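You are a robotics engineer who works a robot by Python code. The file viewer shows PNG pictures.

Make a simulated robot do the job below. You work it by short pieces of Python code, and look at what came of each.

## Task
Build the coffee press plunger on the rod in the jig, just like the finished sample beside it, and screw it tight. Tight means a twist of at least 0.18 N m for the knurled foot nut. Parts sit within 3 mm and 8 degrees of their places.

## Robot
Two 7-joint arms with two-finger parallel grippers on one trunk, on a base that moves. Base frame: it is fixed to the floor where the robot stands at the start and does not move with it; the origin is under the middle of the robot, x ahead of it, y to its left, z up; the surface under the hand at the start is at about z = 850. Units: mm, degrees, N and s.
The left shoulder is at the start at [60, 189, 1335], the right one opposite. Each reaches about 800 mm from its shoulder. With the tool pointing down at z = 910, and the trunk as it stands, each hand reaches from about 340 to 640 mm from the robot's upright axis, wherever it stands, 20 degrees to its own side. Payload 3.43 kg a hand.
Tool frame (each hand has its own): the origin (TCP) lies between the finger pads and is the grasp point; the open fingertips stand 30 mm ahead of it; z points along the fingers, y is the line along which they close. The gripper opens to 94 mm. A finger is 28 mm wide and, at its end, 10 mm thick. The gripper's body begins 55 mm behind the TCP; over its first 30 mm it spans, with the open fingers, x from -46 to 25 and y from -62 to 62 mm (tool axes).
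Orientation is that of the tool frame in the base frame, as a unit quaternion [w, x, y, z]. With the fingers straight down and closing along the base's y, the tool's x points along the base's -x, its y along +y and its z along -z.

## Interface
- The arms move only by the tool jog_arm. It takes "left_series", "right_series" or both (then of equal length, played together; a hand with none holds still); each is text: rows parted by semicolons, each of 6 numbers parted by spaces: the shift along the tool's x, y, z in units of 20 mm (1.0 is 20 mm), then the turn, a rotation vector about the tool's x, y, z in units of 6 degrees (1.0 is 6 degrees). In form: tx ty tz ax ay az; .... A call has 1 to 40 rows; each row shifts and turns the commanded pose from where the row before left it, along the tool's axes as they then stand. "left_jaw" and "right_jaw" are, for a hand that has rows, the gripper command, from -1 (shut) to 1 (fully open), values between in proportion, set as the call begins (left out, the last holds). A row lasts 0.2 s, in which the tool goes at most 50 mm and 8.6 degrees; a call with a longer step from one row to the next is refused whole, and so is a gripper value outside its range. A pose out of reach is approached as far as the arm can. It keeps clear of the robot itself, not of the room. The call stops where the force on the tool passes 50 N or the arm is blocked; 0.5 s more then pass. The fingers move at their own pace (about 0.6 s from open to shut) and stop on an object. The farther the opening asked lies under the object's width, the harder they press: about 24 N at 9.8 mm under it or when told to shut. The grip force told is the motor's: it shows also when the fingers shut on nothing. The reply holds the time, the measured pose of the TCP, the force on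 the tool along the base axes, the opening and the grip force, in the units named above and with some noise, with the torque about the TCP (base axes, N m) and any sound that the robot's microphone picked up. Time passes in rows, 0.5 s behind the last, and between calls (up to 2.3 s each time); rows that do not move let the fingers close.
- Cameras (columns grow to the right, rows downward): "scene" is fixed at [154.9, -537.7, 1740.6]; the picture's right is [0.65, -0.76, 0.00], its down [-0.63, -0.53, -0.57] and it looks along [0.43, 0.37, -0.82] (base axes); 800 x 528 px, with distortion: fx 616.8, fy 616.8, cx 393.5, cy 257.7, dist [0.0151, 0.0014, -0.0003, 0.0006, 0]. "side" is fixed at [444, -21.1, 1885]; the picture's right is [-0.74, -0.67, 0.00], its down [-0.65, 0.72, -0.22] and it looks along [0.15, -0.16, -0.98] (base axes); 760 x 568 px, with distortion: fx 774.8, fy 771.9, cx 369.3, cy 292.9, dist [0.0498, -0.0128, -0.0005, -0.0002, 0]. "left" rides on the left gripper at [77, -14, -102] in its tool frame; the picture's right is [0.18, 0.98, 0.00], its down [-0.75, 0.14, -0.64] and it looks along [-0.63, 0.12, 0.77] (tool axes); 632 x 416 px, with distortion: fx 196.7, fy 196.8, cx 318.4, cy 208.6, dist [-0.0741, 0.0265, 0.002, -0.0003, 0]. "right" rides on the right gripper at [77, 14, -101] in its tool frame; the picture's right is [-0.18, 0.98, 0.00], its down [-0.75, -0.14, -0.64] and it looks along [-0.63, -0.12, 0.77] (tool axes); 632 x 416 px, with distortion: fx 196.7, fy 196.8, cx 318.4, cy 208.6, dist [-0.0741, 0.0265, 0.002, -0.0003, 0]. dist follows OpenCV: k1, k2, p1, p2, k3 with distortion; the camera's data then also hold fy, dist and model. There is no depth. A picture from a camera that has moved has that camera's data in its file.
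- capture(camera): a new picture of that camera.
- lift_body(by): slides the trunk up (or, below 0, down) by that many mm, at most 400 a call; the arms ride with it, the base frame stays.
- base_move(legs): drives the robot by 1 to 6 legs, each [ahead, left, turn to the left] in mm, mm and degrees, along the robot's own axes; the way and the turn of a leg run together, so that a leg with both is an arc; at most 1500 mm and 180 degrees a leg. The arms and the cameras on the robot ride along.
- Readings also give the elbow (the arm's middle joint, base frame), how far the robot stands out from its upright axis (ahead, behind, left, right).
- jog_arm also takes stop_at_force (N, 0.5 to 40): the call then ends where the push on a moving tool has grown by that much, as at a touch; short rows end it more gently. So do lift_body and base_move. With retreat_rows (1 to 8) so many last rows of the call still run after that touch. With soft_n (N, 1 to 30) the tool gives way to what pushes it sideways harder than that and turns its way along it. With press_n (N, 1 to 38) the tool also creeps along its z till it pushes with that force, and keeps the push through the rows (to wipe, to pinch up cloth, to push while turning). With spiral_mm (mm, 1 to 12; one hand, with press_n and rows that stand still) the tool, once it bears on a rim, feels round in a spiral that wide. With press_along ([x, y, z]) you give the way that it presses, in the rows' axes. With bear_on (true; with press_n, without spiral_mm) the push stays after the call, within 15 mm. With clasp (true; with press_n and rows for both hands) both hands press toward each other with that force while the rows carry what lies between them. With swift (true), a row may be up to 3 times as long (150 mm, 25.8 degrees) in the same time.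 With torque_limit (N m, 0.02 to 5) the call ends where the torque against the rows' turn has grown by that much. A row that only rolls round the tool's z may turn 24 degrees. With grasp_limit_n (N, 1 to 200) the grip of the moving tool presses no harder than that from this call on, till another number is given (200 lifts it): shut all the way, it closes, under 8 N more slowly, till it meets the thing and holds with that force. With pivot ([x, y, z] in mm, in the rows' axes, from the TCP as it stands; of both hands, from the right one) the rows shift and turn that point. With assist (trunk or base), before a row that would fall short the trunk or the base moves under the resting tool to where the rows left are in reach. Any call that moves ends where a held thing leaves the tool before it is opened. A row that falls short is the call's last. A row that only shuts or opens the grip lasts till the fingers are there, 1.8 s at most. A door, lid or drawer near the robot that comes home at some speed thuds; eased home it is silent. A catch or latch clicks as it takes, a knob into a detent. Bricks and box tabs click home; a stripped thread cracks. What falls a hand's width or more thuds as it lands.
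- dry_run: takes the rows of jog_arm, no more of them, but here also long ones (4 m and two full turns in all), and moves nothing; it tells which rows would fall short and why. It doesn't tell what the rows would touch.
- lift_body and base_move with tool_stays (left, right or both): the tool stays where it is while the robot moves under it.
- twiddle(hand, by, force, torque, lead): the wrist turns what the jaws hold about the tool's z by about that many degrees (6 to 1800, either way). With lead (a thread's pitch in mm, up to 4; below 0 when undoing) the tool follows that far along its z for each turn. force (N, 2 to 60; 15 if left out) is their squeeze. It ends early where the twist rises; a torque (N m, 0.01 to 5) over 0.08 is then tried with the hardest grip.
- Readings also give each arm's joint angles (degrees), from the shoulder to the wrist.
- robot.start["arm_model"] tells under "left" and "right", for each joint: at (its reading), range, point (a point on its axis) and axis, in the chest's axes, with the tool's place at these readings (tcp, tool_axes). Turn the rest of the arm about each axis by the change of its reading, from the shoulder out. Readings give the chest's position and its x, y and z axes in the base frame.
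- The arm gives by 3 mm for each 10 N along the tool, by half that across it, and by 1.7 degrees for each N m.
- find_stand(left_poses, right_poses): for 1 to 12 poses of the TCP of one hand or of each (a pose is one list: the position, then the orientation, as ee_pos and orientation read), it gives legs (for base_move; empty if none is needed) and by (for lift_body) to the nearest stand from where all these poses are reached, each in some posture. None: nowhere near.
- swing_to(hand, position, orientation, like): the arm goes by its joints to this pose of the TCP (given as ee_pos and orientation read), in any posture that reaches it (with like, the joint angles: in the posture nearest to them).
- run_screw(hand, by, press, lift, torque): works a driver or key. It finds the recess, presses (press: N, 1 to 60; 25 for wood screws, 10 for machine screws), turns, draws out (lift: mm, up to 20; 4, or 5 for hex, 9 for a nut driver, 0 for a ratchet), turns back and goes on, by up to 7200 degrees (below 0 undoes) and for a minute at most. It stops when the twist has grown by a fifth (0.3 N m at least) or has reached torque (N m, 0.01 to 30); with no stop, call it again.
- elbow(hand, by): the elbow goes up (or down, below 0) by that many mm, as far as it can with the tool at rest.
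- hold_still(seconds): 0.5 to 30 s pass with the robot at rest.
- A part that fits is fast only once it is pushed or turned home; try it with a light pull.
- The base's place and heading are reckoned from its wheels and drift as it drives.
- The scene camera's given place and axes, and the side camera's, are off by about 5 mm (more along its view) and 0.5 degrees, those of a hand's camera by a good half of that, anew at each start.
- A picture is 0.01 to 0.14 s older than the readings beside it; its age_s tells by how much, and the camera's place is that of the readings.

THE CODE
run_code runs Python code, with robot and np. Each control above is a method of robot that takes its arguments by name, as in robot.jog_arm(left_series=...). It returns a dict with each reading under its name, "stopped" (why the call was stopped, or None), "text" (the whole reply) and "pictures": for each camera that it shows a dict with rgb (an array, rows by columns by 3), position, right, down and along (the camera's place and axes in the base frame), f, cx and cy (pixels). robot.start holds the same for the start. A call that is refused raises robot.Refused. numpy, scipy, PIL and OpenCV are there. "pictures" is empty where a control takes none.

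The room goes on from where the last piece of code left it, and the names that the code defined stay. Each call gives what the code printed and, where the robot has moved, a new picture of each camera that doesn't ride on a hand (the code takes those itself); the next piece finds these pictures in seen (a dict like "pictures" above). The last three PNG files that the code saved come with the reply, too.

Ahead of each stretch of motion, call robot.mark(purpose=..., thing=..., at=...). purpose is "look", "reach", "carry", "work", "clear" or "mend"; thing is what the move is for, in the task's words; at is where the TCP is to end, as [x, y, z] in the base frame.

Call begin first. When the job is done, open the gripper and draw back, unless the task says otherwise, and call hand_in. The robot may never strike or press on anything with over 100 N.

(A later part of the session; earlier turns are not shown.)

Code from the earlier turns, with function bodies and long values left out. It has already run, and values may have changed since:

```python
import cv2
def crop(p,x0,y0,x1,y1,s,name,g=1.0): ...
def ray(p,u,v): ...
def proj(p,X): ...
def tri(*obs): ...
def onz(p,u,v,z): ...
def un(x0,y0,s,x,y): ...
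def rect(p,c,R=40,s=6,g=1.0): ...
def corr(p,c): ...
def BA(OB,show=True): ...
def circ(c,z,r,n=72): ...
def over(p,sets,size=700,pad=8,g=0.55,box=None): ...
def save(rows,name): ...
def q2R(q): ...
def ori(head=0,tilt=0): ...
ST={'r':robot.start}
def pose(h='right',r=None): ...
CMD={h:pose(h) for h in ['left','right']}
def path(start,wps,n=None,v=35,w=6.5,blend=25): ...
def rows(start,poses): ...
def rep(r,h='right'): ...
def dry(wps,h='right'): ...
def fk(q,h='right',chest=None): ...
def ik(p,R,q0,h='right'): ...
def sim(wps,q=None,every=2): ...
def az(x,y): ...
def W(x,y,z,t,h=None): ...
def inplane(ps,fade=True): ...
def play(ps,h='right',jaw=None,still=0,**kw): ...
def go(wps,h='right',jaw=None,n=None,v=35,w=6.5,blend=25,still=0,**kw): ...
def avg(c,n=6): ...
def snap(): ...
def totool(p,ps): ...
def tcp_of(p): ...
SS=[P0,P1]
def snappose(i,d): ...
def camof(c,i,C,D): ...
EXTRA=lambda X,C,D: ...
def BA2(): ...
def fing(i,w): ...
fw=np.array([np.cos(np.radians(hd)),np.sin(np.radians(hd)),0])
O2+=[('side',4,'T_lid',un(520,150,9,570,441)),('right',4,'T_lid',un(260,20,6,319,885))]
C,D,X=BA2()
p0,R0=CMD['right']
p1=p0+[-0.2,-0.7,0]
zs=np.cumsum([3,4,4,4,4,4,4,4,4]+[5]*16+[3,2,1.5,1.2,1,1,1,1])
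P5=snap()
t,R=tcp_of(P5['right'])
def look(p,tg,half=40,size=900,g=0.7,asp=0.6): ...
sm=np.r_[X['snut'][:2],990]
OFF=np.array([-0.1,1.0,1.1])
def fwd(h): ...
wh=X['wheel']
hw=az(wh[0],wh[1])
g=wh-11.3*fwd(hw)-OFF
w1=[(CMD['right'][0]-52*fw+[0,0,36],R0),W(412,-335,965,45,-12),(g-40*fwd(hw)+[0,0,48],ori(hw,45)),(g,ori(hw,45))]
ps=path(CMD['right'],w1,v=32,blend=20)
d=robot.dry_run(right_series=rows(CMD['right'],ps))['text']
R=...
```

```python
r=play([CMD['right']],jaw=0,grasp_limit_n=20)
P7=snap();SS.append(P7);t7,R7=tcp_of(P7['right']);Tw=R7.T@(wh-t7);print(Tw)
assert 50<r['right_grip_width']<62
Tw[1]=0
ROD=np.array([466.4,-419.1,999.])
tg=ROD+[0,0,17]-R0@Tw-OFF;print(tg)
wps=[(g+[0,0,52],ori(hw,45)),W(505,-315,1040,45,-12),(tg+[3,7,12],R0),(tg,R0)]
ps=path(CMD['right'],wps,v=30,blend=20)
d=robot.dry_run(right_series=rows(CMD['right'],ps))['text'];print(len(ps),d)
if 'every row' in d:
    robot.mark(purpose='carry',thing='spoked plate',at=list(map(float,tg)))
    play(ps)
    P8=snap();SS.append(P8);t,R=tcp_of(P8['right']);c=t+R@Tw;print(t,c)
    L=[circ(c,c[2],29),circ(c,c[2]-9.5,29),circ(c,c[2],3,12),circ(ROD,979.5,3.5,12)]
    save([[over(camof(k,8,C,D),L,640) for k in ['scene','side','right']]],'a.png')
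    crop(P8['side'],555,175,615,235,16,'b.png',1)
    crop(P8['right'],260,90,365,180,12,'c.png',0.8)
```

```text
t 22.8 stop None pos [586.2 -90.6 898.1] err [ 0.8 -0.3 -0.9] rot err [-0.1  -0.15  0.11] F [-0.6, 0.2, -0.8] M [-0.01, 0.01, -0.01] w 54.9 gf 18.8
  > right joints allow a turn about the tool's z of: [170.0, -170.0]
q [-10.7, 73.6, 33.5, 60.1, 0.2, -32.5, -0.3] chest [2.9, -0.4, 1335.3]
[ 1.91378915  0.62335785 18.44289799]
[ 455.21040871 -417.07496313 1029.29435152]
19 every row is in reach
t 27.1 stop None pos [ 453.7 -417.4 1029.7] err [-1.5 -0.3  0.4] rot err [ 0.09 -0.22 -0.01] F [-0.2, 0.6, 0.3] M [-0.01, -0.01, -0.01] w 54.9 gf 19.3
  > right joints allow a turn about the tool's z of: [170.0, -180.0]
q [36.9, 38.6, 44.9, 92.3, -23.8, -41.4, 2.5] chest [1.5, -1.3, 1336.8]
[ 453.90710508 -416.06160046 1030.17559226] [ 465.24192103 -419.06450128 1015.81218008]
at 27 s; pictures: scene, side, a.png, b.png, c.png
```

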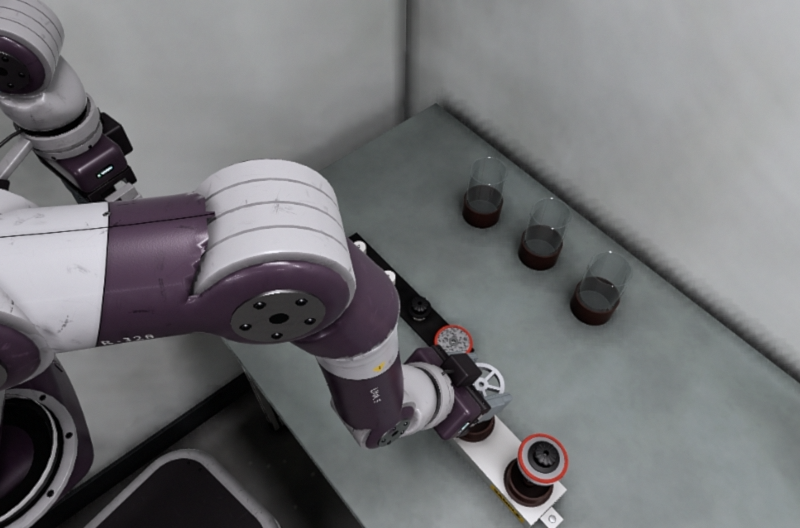

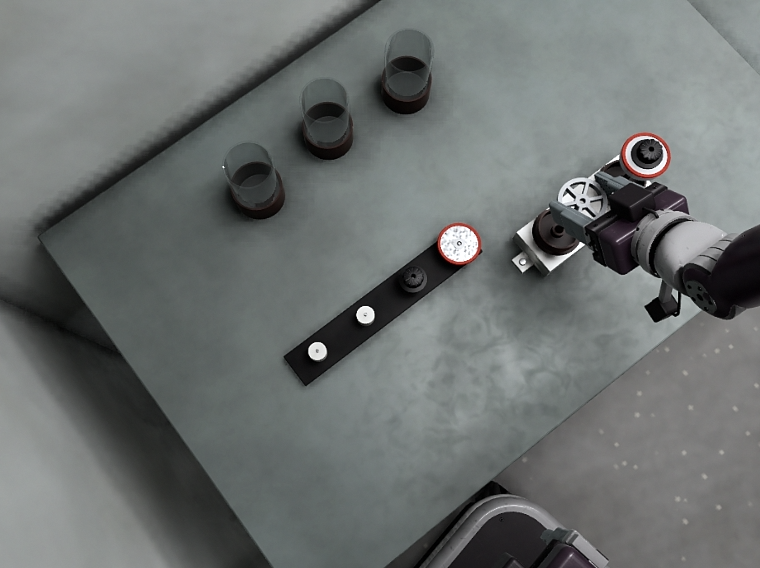

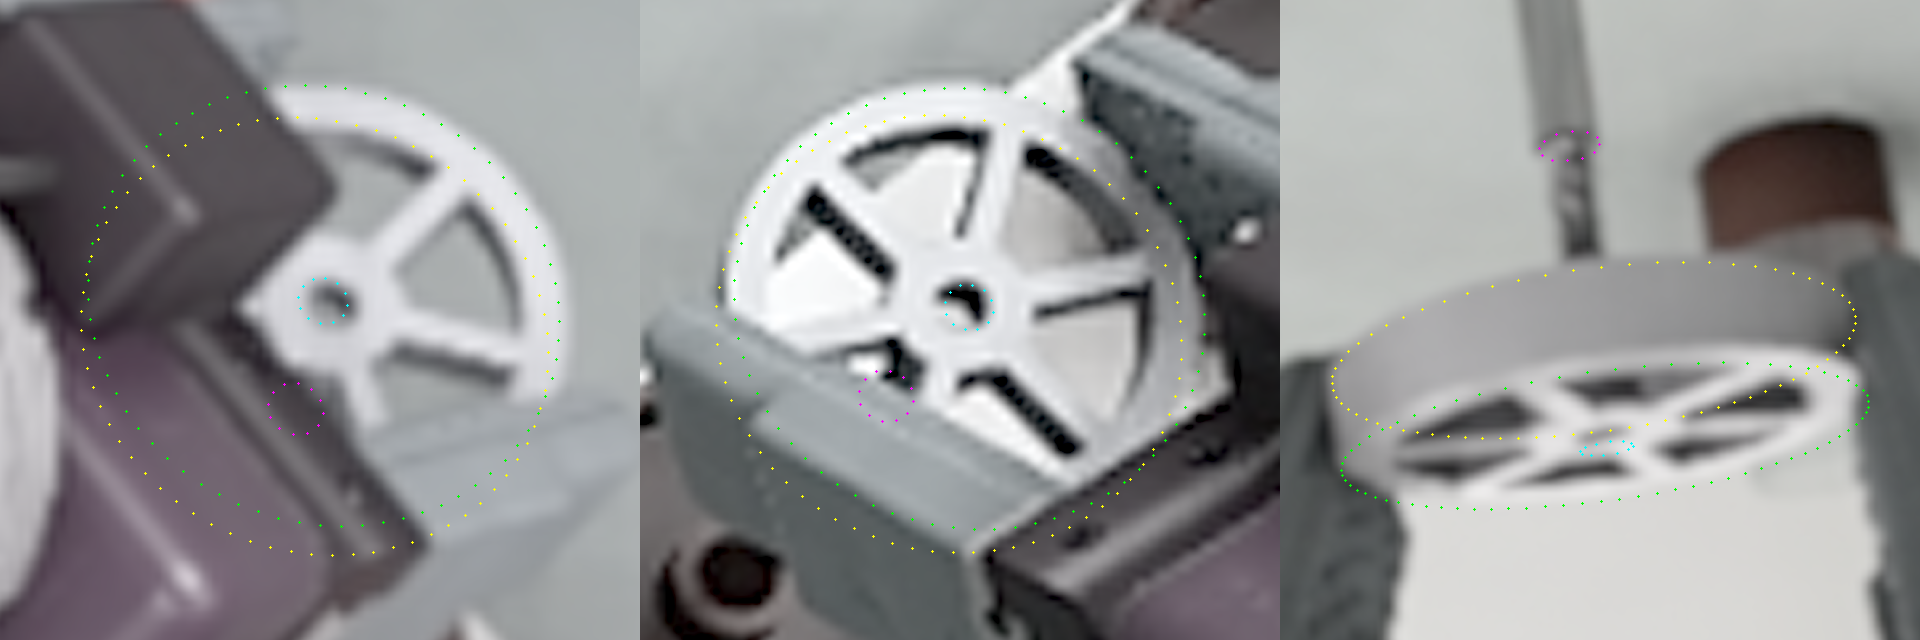

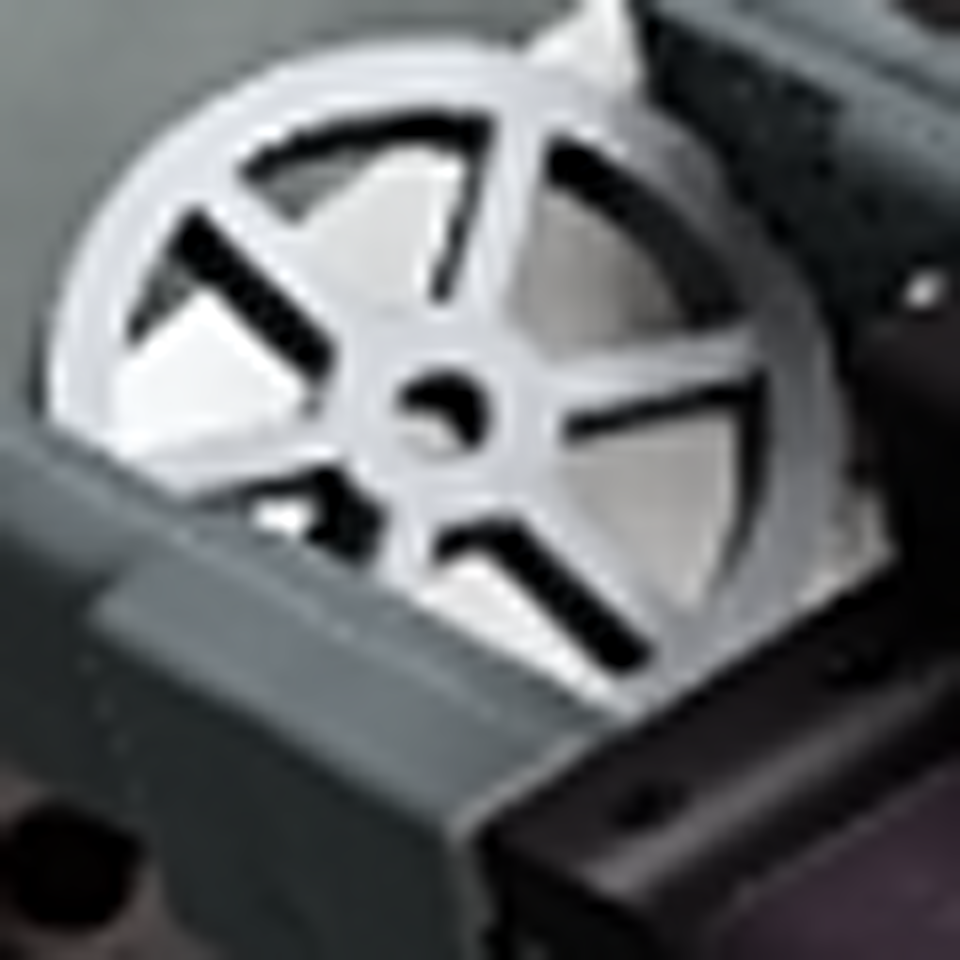

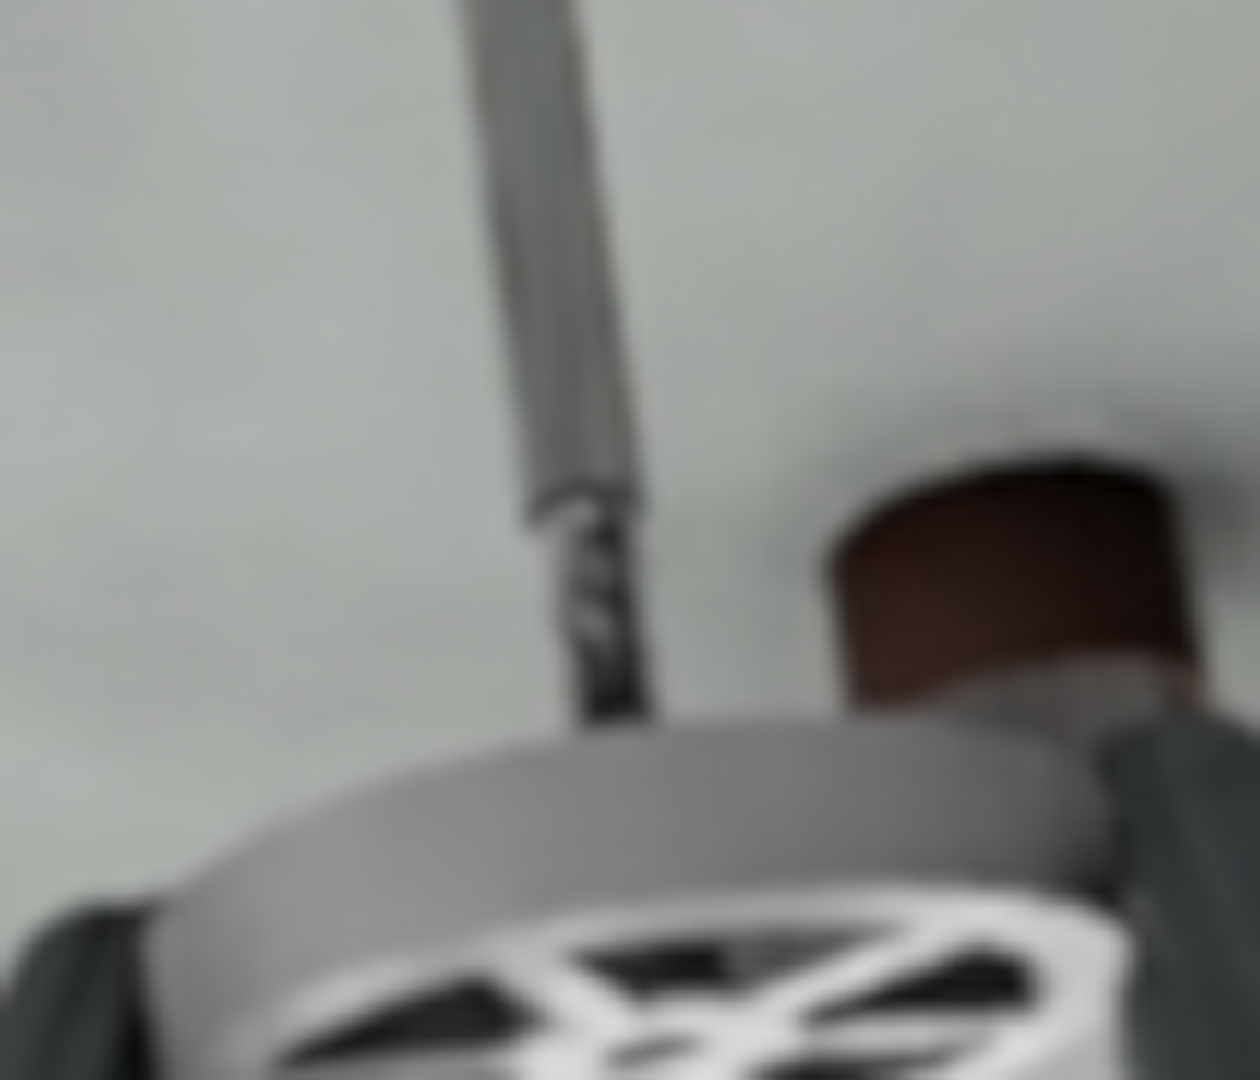

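```python
a_=np.vstack([proj(camof('scene',8,C,D),s) for s in L]);h_=(a_.max(0)-a_.min(0)).max()/2+8;c_=(a_.max(0)+a_.min(0))/2
uvs=c_+(np.array([330,301])-320)*h_/320
O2+=[('side',8,'T_wheel',un(555,175,16,441,412)),('right',8,'T_wheel',un(260,90,12,655,1051)),('scene',8,'T_wheel',uvs),('right',8,'shoulder',un(260,90,12,584,512))]
EXTRA=lambda X,C,D:[(X['rodtop']-X['shoulder'])[:2]/.1,(X['rodtop']-X['rodbase'])[:2]/.4]
C,D,X=BA2()
t,R=snappose(8,D[8]);print('wheel',t+R@X['T_wheel'])
o,d=ray(camof('right',8,C,D),*un(260,90,12,613,700));k=(X['rodtop'][:2]-o[:2])@d[:2]/(d[:2]@d[:2]);print(o+k*d)
```

```text
scene [ 0.63 -0.7   0.81  0.32  0.04 -0.06]
side [-0.83 -0.4  -1.    0.01  0.03  0.03]
left [-0.61  0.4  -0.32 -0.08  0.23  0.  ]
right [ 2.22  2.46 -0.03 -0.24  0.17 -0.01]
f [-0.61  1.12  0.23]
[[-0.14  0.14  0.    0.05  0.01  0.03]
 [ 0.01 -0.39  0.11  0.01 -0.   -0.08]
 [-0.04  0.12 -0.33  0.05  0.01  0.05]
 [ 0.    0.    0.    0.    0.    0.  ]
 [ 0.04 -0.03  0.12 -0.16  0.   -0.  ]
 [-0.   -0.    0.    0.    0.   -0.  ]
 [-0.   -0.   -0.   -0.   -0.   -0.  ]
 [ 0.    0.   -0.    0.    0.    0.  ]
 [ 0.06  0.19  0.04  0.01 -0.    0.  ]]
T_lid [ 8.3 -0.1 25.2] [0.4 0.3 0.9]
T_wheel [ 2.4 -0.3 20.7] [0.5 0.3 1. ]
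bolt [ 475.2 -368.9  854.5] [0.8 0.6 1.3]
j1 [ 507.3 -386.3  881.2] [0.8 0.5 0.9]
j2 [ 439.1 -374.3  878.9] [0.8 0.6 1.2]
j3 [ 405.7 -561.3  880.1] [0.9 1.  1.2]
lidhub [ 582.5 -165.3  889.7] [0.8 0.5 0.7]
mesh [ 554.1 -323.4  876.6] [0.7 0.5 0.7]
nut [ 569.  -244.7  889.9] [0.8 0.4 0.7]
rodbase [ 466.5 -419.2  885. ] [0.8 0.5 1. ]
rodtop [ 466.3 -419.2  998.4] [0.7 0.5 1. ]
shoulder [ 466.3 -419.2  979.2] [0.7 0.5 0.7]
snut [ 446.8 -528.  1009.7] [0.8 0.7 0.8]
strip1 [ 526.5 -343.9  851.9] [0.8 0.6 0.9]
strip2 [580.  -43.5 853. ] [0.9 0.7 0.9]
wheel [596.3 -87.2 882.7] [0.9 0.6 0.8]
rms px 0.23809526150363838 [ 0.2 -0.4  0.6  0.1 -0.   0.3 -0.3 -0.5 -0.1  0.6 -0.1  0.6  0.1 -0.6
  0.2 -0.  -0.3  0.3 -0.  -0.4  0.7 -0. ]
  big ('left', 0, 'rodtop') [-0.8  0. ]
wheel [ 466.42099334 -419.50876323 1013.93397651]
[ 466.37350477 -419.07694827  991.67426261]
at 27 s; pictures: none, as the robot has not moved
```

```python
p1=CMD['right'][0]+[-0.05,0.35,0]
zs=np.cumsum([2,2,1.5,1.5,1.5,1.5,2,2.5,2.5,2.5,2,1.5,1.2,1,1,1,1,1])
robot.mark(purpose='carry',thing='spoked plate',at=[float(p1[0]),float(p1[1]),float(p1[2]-26)])
r=play([(p1-[0,0,z],R0) for z in zs],stop_at_force=3.5)
P9=snap();SS.append(P9);t,R=tcp_of(P9['right']);c=t+R@X['T_wheel'];print(t,c)
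L=[circ(c,c[2],29),circ(c,c[2]-8.5,29),circ(c,c[2],3,12),circ(ROD,979.5,3.5,12)]
save([[over(camof(k,9,C,D),L,640) for k in ['scene','side','right']]],'a.png')
crop(P9['right'],120,70,420,240,6,'c.png',0.8)
```

```text
t 31.0 stop stopped in row 17 (right hand): the force on the tool changed by as much as was asked; the commanded pose now lies on the row's line, as far along as the tool got pos [ 454.3 -417.4 1004. ] err [-0.9 -0.7  3.9] rot err [ 0.09 -0.22 -0.01] F [-0.9, 0.2, 1.1] M [0.0, 0.01, -0.02] w 54.9 gf 19.2
  > right joints allow a turn about the tool's z of: [170.0, -190.0]
  > stopped in row 17 (right hand): the force on the tool changed by as much as was asked; the commanded pose now lies on the row's line, as far along as the tool got
q [36.9, 43.5, 45.4, 88.4, -23.1, -42.8, 1.6] chest [1.4, -1.1, 1336.7]
[ 453.8274905  -416.90303777 1004.9574703 ] [ 466.28632861 -420.52412774  988.67069785]
at 31 s; pictures: scene, side, a.png, c.png
```

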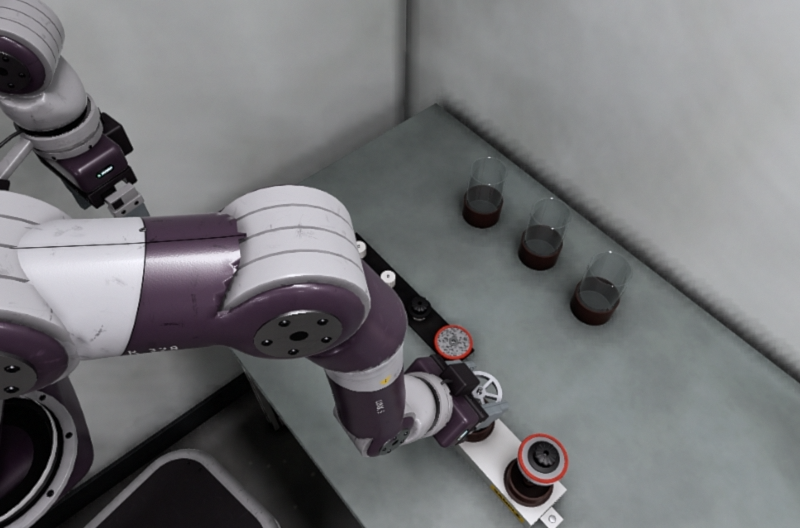

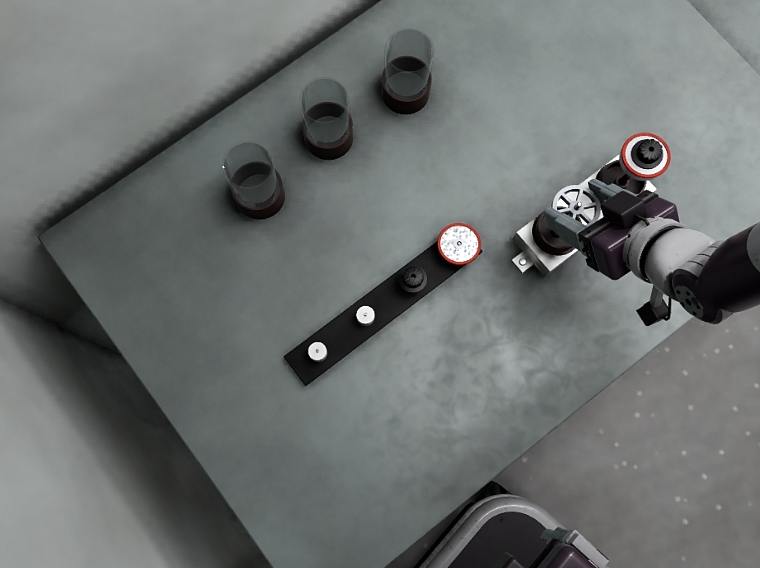

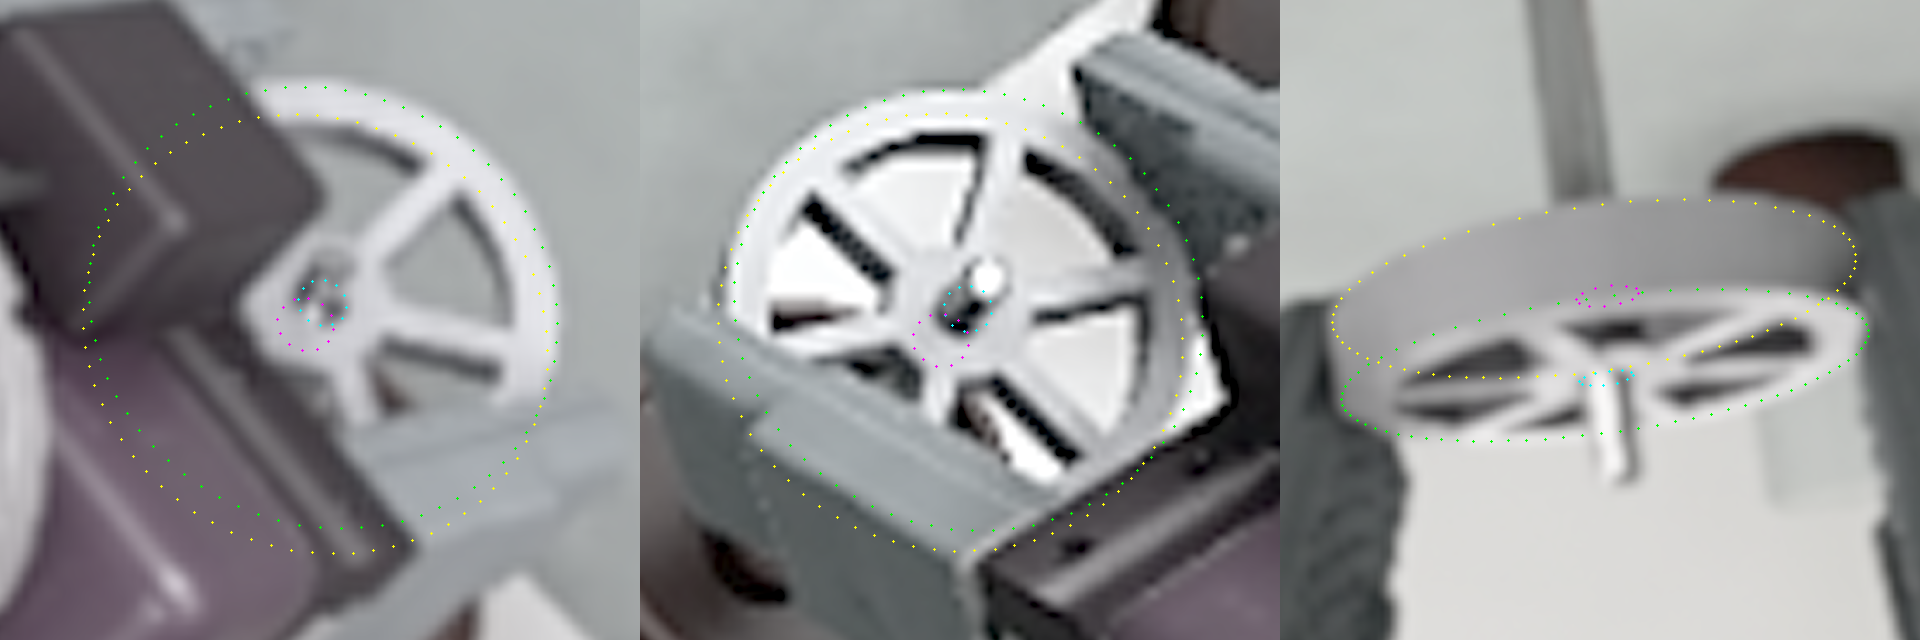

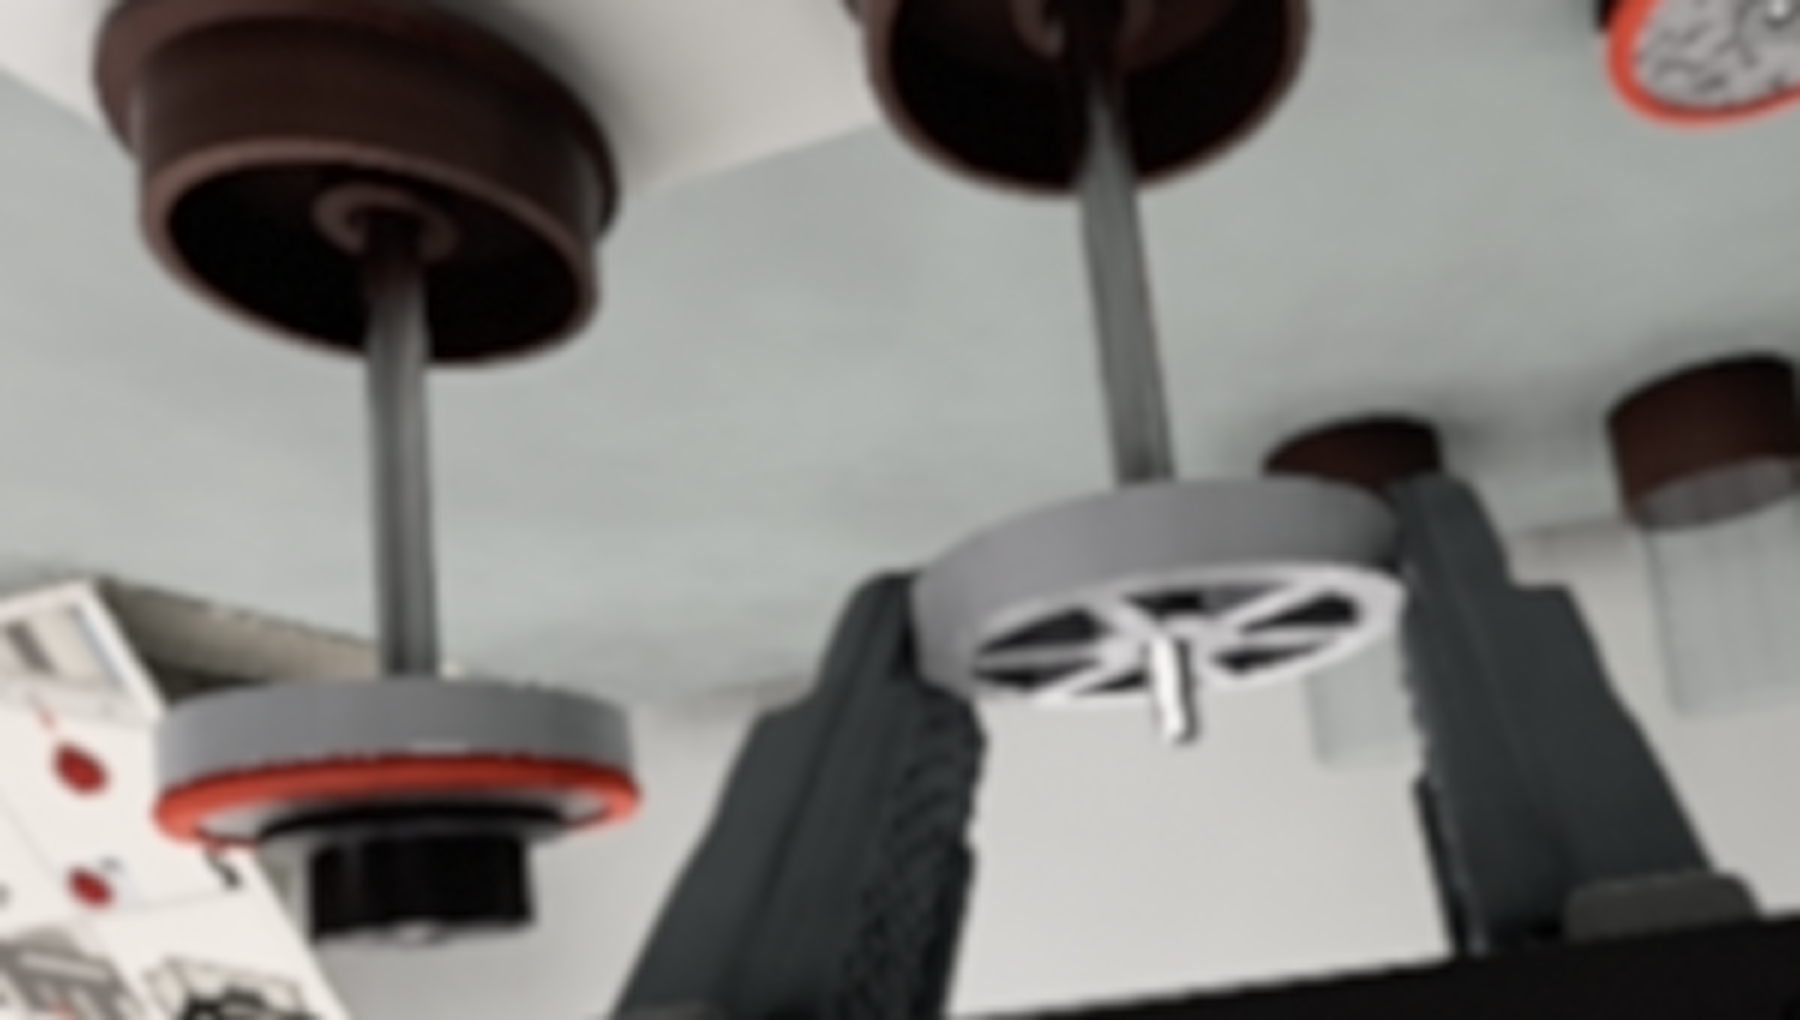

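```python
m=X['mesh']
def torus(c,z,Rm,r): return np.vstack([circ(c,z+r*np.sin(a),Rm+r*np.cos(a),40) for a in np.linspace(0,2*np.pi,10,endpoint=False)])
L=[torus(m,875.2,27.4,2.2)]
nt=X['nut'];N=[circ(nt,nt[2],14),circ(nt,nt[2]-14,19),circ(nt,nt[2]-16.5,19),circ(nt,nt[2],2.5,12)]
sn=X['snut'];SL=[torus(sn,990.6,27.4,2.2),circ(sn,sn[2],14),circ(sn,sn[2]-14,19),circ(sn,sn[2]-16.5,19),circ(sn,979.5,29)]
save([[over(camof('right',i,C,D),L,620) for i in [1,2,5]],[over(camof('right',2,C,D),N,620),over(camof('right',5,C,D),N,620),over(camof('right',9,C,D),SL,620)]],'a.png')
```

```text
at 31 s; pictures: a.png
```

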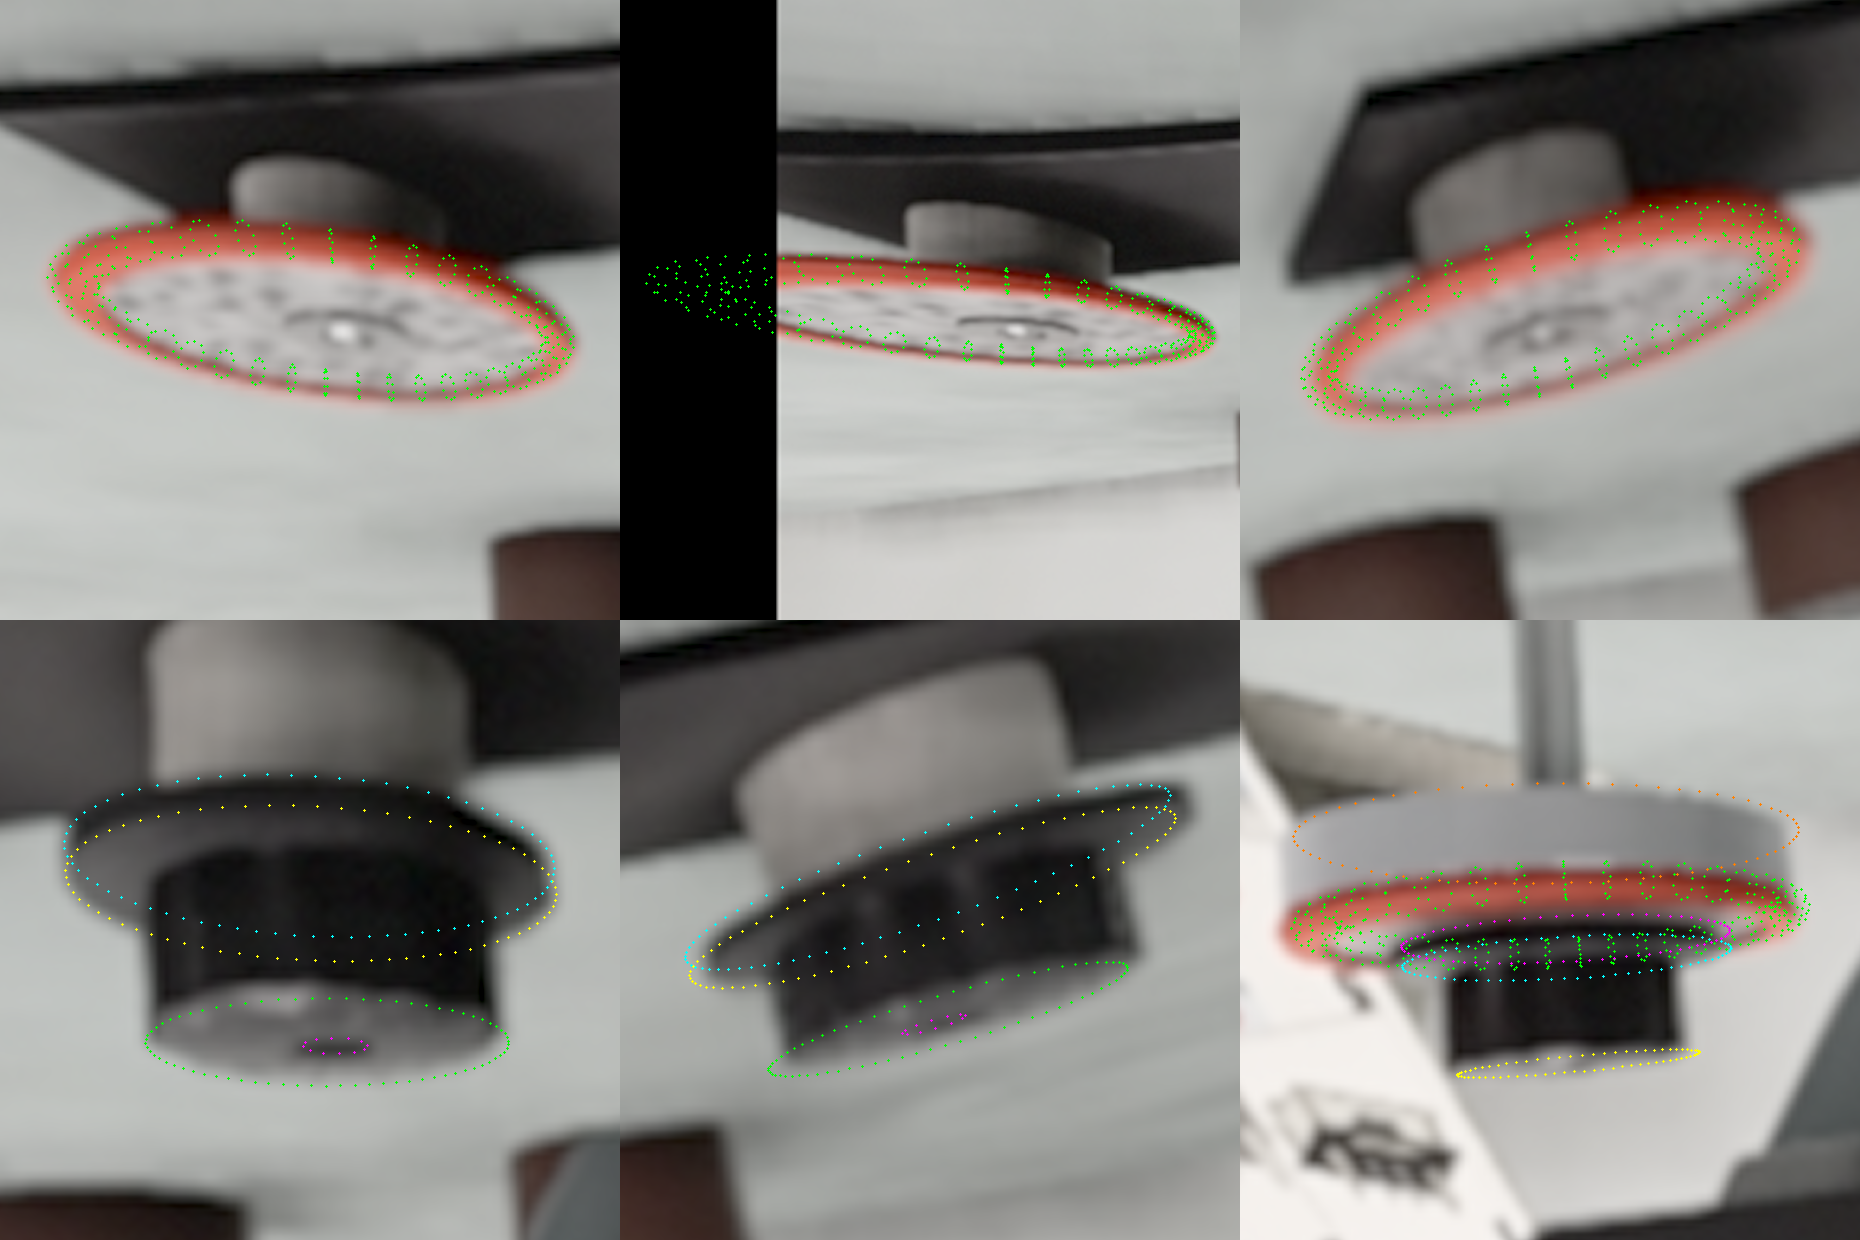

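```python
CMD['right']=(np.array([p1[0],p1[1],1003.8]),R0)
hm=az(m[0],m[1]);Vm=ori(hm,0);g=np.array([m[0]+0.3,m[1]-0.7,901.3])
c0=CMD['right'][0]
w1=[(c0+[0,0,38],R0),W(490,-390,1045,34),W(g[0]-3,g[1]-3,985,0),(g+[0,0,40],Vm),(g,Vm)]
ps=path(CMD['right'],w1,v=32,blend=18)
d=robot.dry_run(right_series=rows(CMD['right'],ps))['text'];print(len(ps),d,g)
q=np.array(ST['r']['right_joint angles'])
for p,R in ps:
    print(p.round(),round(az(*(p-205*R[:,2])[:2])-az(*p[:2]),1),round(np.degrees(np.arccos(-R[2,2].clip(-1,1)))))
ps2=ps+path(ps[-1],[(g+[0,0,50],Vm),W(466,-419,1045,0,hm),W(466,-419,1015,0,hm),W(466,-419,1015,0,hm-60)],v=48,w=30)
print(len(ps2));dry(ps2)
dry(ps+[(g,ori(hm+120,0)),(g,ori(hm,0)),(g,ori(hm-120,0))])
```

```text
16 every row is in reach [ 554.44195062 -324.09795491  901.3       ]
[ 455. -417. 1009.] -6.8 45
[ 455. -417. 1022.] -6.8 45
[ 458. -415. 1038.] -6.2 44
[ 470. -406. 1043.] -3.6 40
[ 483. -395. 1044.] -1.1 36
[ 495. -385. 1040.] 0.1 31
[ 506. -374. 1030.] 0.3 25
[ 516. -364. 1020.] 0.3 20
[ 526. -353. 1010.] 0.3 14
[ 536. -343. 1000.] 0.2 8
[ 547. -332.  989.] 0.1 3
[ 552. -326.  970.] 0.0 0
[ 554. -324.  941.] 0.0 0
[ 554. -324.  919.] 0.0 0
[ 554. -324.  906.] 0.0 0
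[ 554. -324.  901.] 0.0 0
26
every row is in reach
every row is in reach
at 31 s; pictures: scene, side
```

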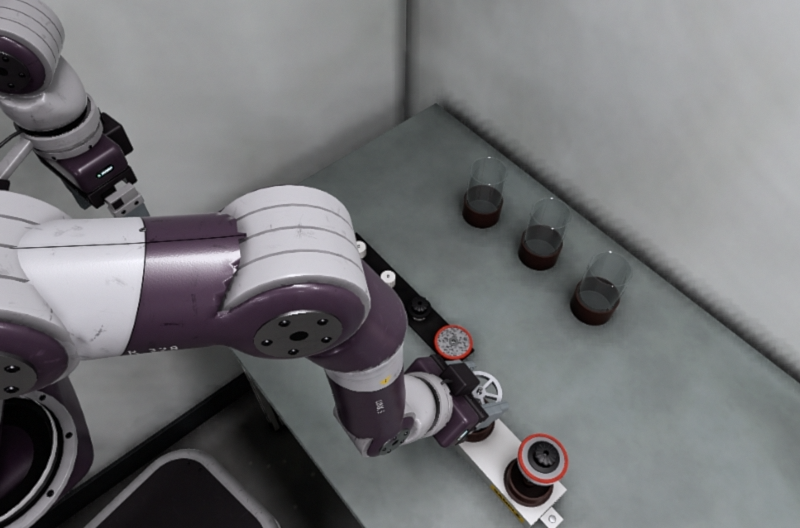

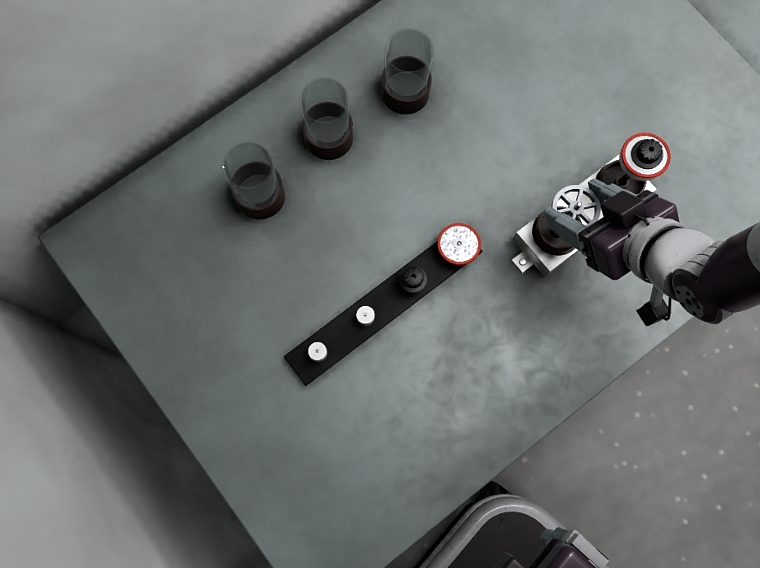

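```python
w1=[(c0+[0,0,44],R0),W(490,-390,1052,34),W(g[0]-3,g[1]-3,990,0),(g+[0,0,40],Vm),(g,Vm)]
ps=path(CMD['right'],w1,v=31,blend=18)
d=robot.dry_run(right_series=rows(CMD['right'],ps))['text'];print(len(ps),d,g)
if 'every row' in d:
    robot.mark(purpose='clear',thing='spoked plate',at=list(map(float,c0)))
    play([CMD['right']],jaw=73)
    robot.mark(purpose='reach',thing='mesh disc',at=list(map(float,g)))
    play(ps)
    P10=snap();SS.append(P10);t,R=tcp_of(P10['right']);print(t,R.T@(np.r_[m[:2],875]-t))
    L=[circ(m,875,29.6),circ(m,876,25),circ(m,876.6,3,12)]
    L2=[circ(ROD,988.5,29),circ(ROD,979.5,29),circ(ROD,999,2.4,12)]
    save([[over(camof(c,10,C,D),L+[fing(10,73)],620) for c in ['scene','side','right']],[over(camof(c,10,C,D),L2,620) for c in ['scene','side','left']]],'a.png')
    save([[over(camof(c,10,C,D),L+[fing(10,73)],700) for c in ['left']]],'b.png')
```

```text
17 every row is in reach [ 554.44195062 -324.09795491  901.3       ]
t 31.8 stop None pos [ 454.5 -417.6 1003.8] err [-0.7 -0.9  0. ] rot err [ 0.13 -0.23 -0.11] F [0.0, -0.2, -0.3] M [-0.01, 0.02, -0.03] w 73.1 gf 0.1
  > right joints allow a turn about the tool's z of: [170.0, -190.0]
q [36.9, 43.6, 45.4, 88.4, -23.2, -42.7, 1.7] chest [1.5, -1.2, 1336.8]
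t 36.5 stop None pos [ 554.9 -324.3  901.8] err [ 0.5 -0.2  0.5] rot err [-0.02 -0.11  0.17] F [0.9, -0.5, 0.0] M [0.0, 0.01, 0.0] w 73.1 gf 0.0
  > right joints allow a turn about the tool's z of: [170.0, -170.0]
q [15.3, 80.3, 30.3, 23.9, 0.0, 45.3, 0.0] chest [2.7, -2.7, 1333.8]
[ 555.84036688 -325.24727856  901.78666481] [ 2.19039079  1.32778318 26.78188207]
at 36 s; pictures: scene, side, a.png, b.png
```

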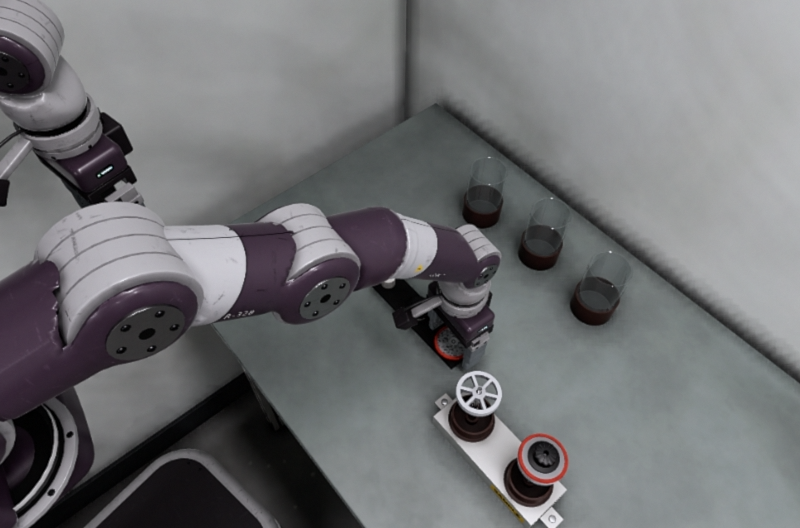

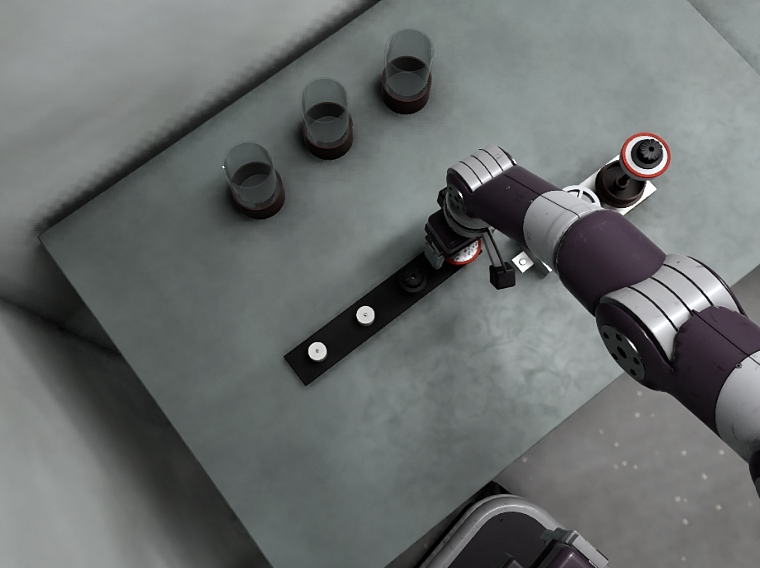

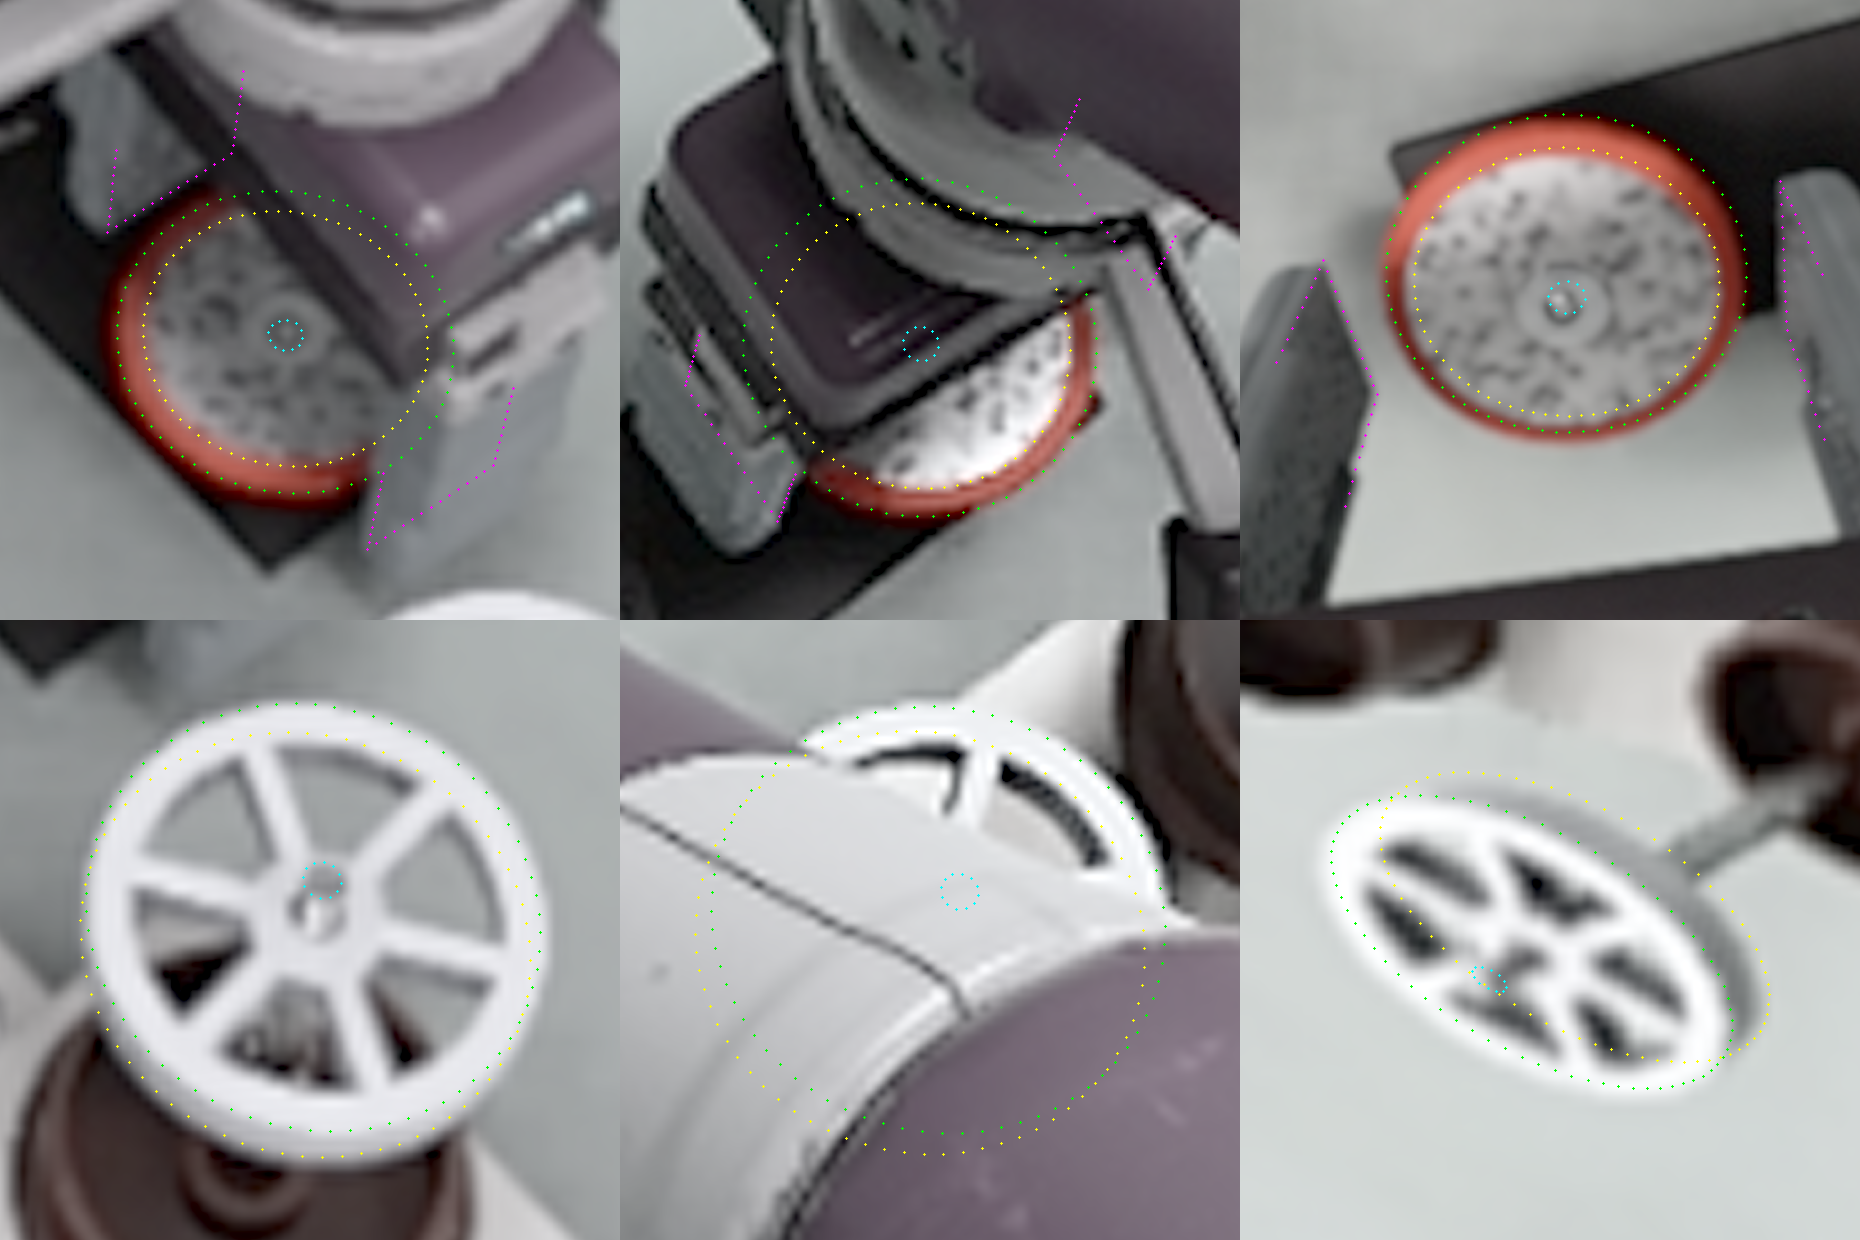

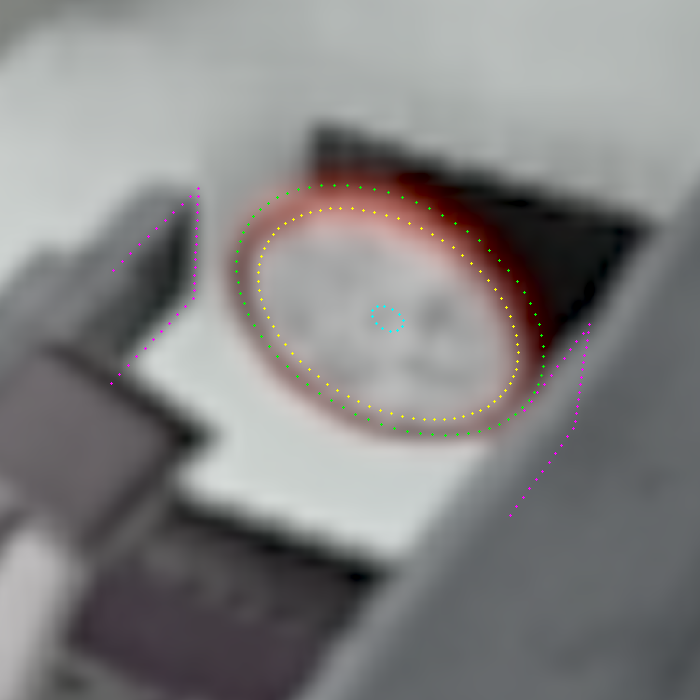

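```python
r=play([CMD['right']],jaw=0,grasp_limit_n=16)
P11=snap();SS.append(P11)
assert 50<r['right_grip_width']<63
tg=np.array([466.9,-419.7,1034.])
wps=[(g+[0,0,60],Vm),(np.array([535,-345,1045.]),Vm),(tg+[5,5,13],Vm),(tg,Vm)]
ps=path(CMD['right'],wps,v=28,blend=20)
d=robot.dry_run(right_series=rows(CMD['right'],ps))['text'];print(len(ps),d)
if 'every row' in d:
    robot.mark(purpose='carry',thing='mesh disc',at=list(map(float,tg)))
    play(ps)
    P12=snap();SS.append(P12);t,R=tcp_of(P12['right']);c=t+R@[0.8,0,26.8];print(t,c)
    L=[circ(c,c[2],29.6),circ(c,c[2]+1.6,3,12),circ(ROD,988.5,29),circ(ROD,979.5,29)]
    save([[over(camof(k,12,C,D),L,640) for k in ['scene','side','left']]],'a.png')
    crop(P11['right'],255,110,375,220,9,'b.png',0.8)
    crop(P12['right'],255,110,375,220,9,'c.png',0.8)
```

```text
t 37.6 stop None pos [ 554.8 -324.4  901.8] err [ 0.4 -0.3  0.5] rot err [0.   0.   0.17] F [-0.4, -0.5, 0.2] M [-0.01, 0.0, -0.01] w 58.0 gf 14.1
  > right joints allow a turn about the tool's z of: [170.0, -170.0]
q [15.3, 80.4, 30.1, 23.9, -0.1, 45.4, 0.0] chest [2.6, -2.6, 1333.8]
13 every row is in reach
t 41.2 stop None pos [ 465.  -419.3 1034.1] err [-1.9  0.4  0.1] rot err [-0.02 -0.11  0.17] F [-0.3, -0.4, 0.0] M [0.01, -0.01, 0.01] w 58.0 gf 14.2
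  > right joints allow a turn about the tool's z of: [180.0, -150.0]
q [29.5, 40.0, 49.5, 49.6, 0.0, 40.7, -14.3] chest [2.3, -3.1, 1333.8]
[ 467.1081079  -419.48944655 1035.77814654] [ 466.3896868  -419.30869941 1008.97644507]
at 41 s; pictures: scene, side, a.png, b.png, c.png
```

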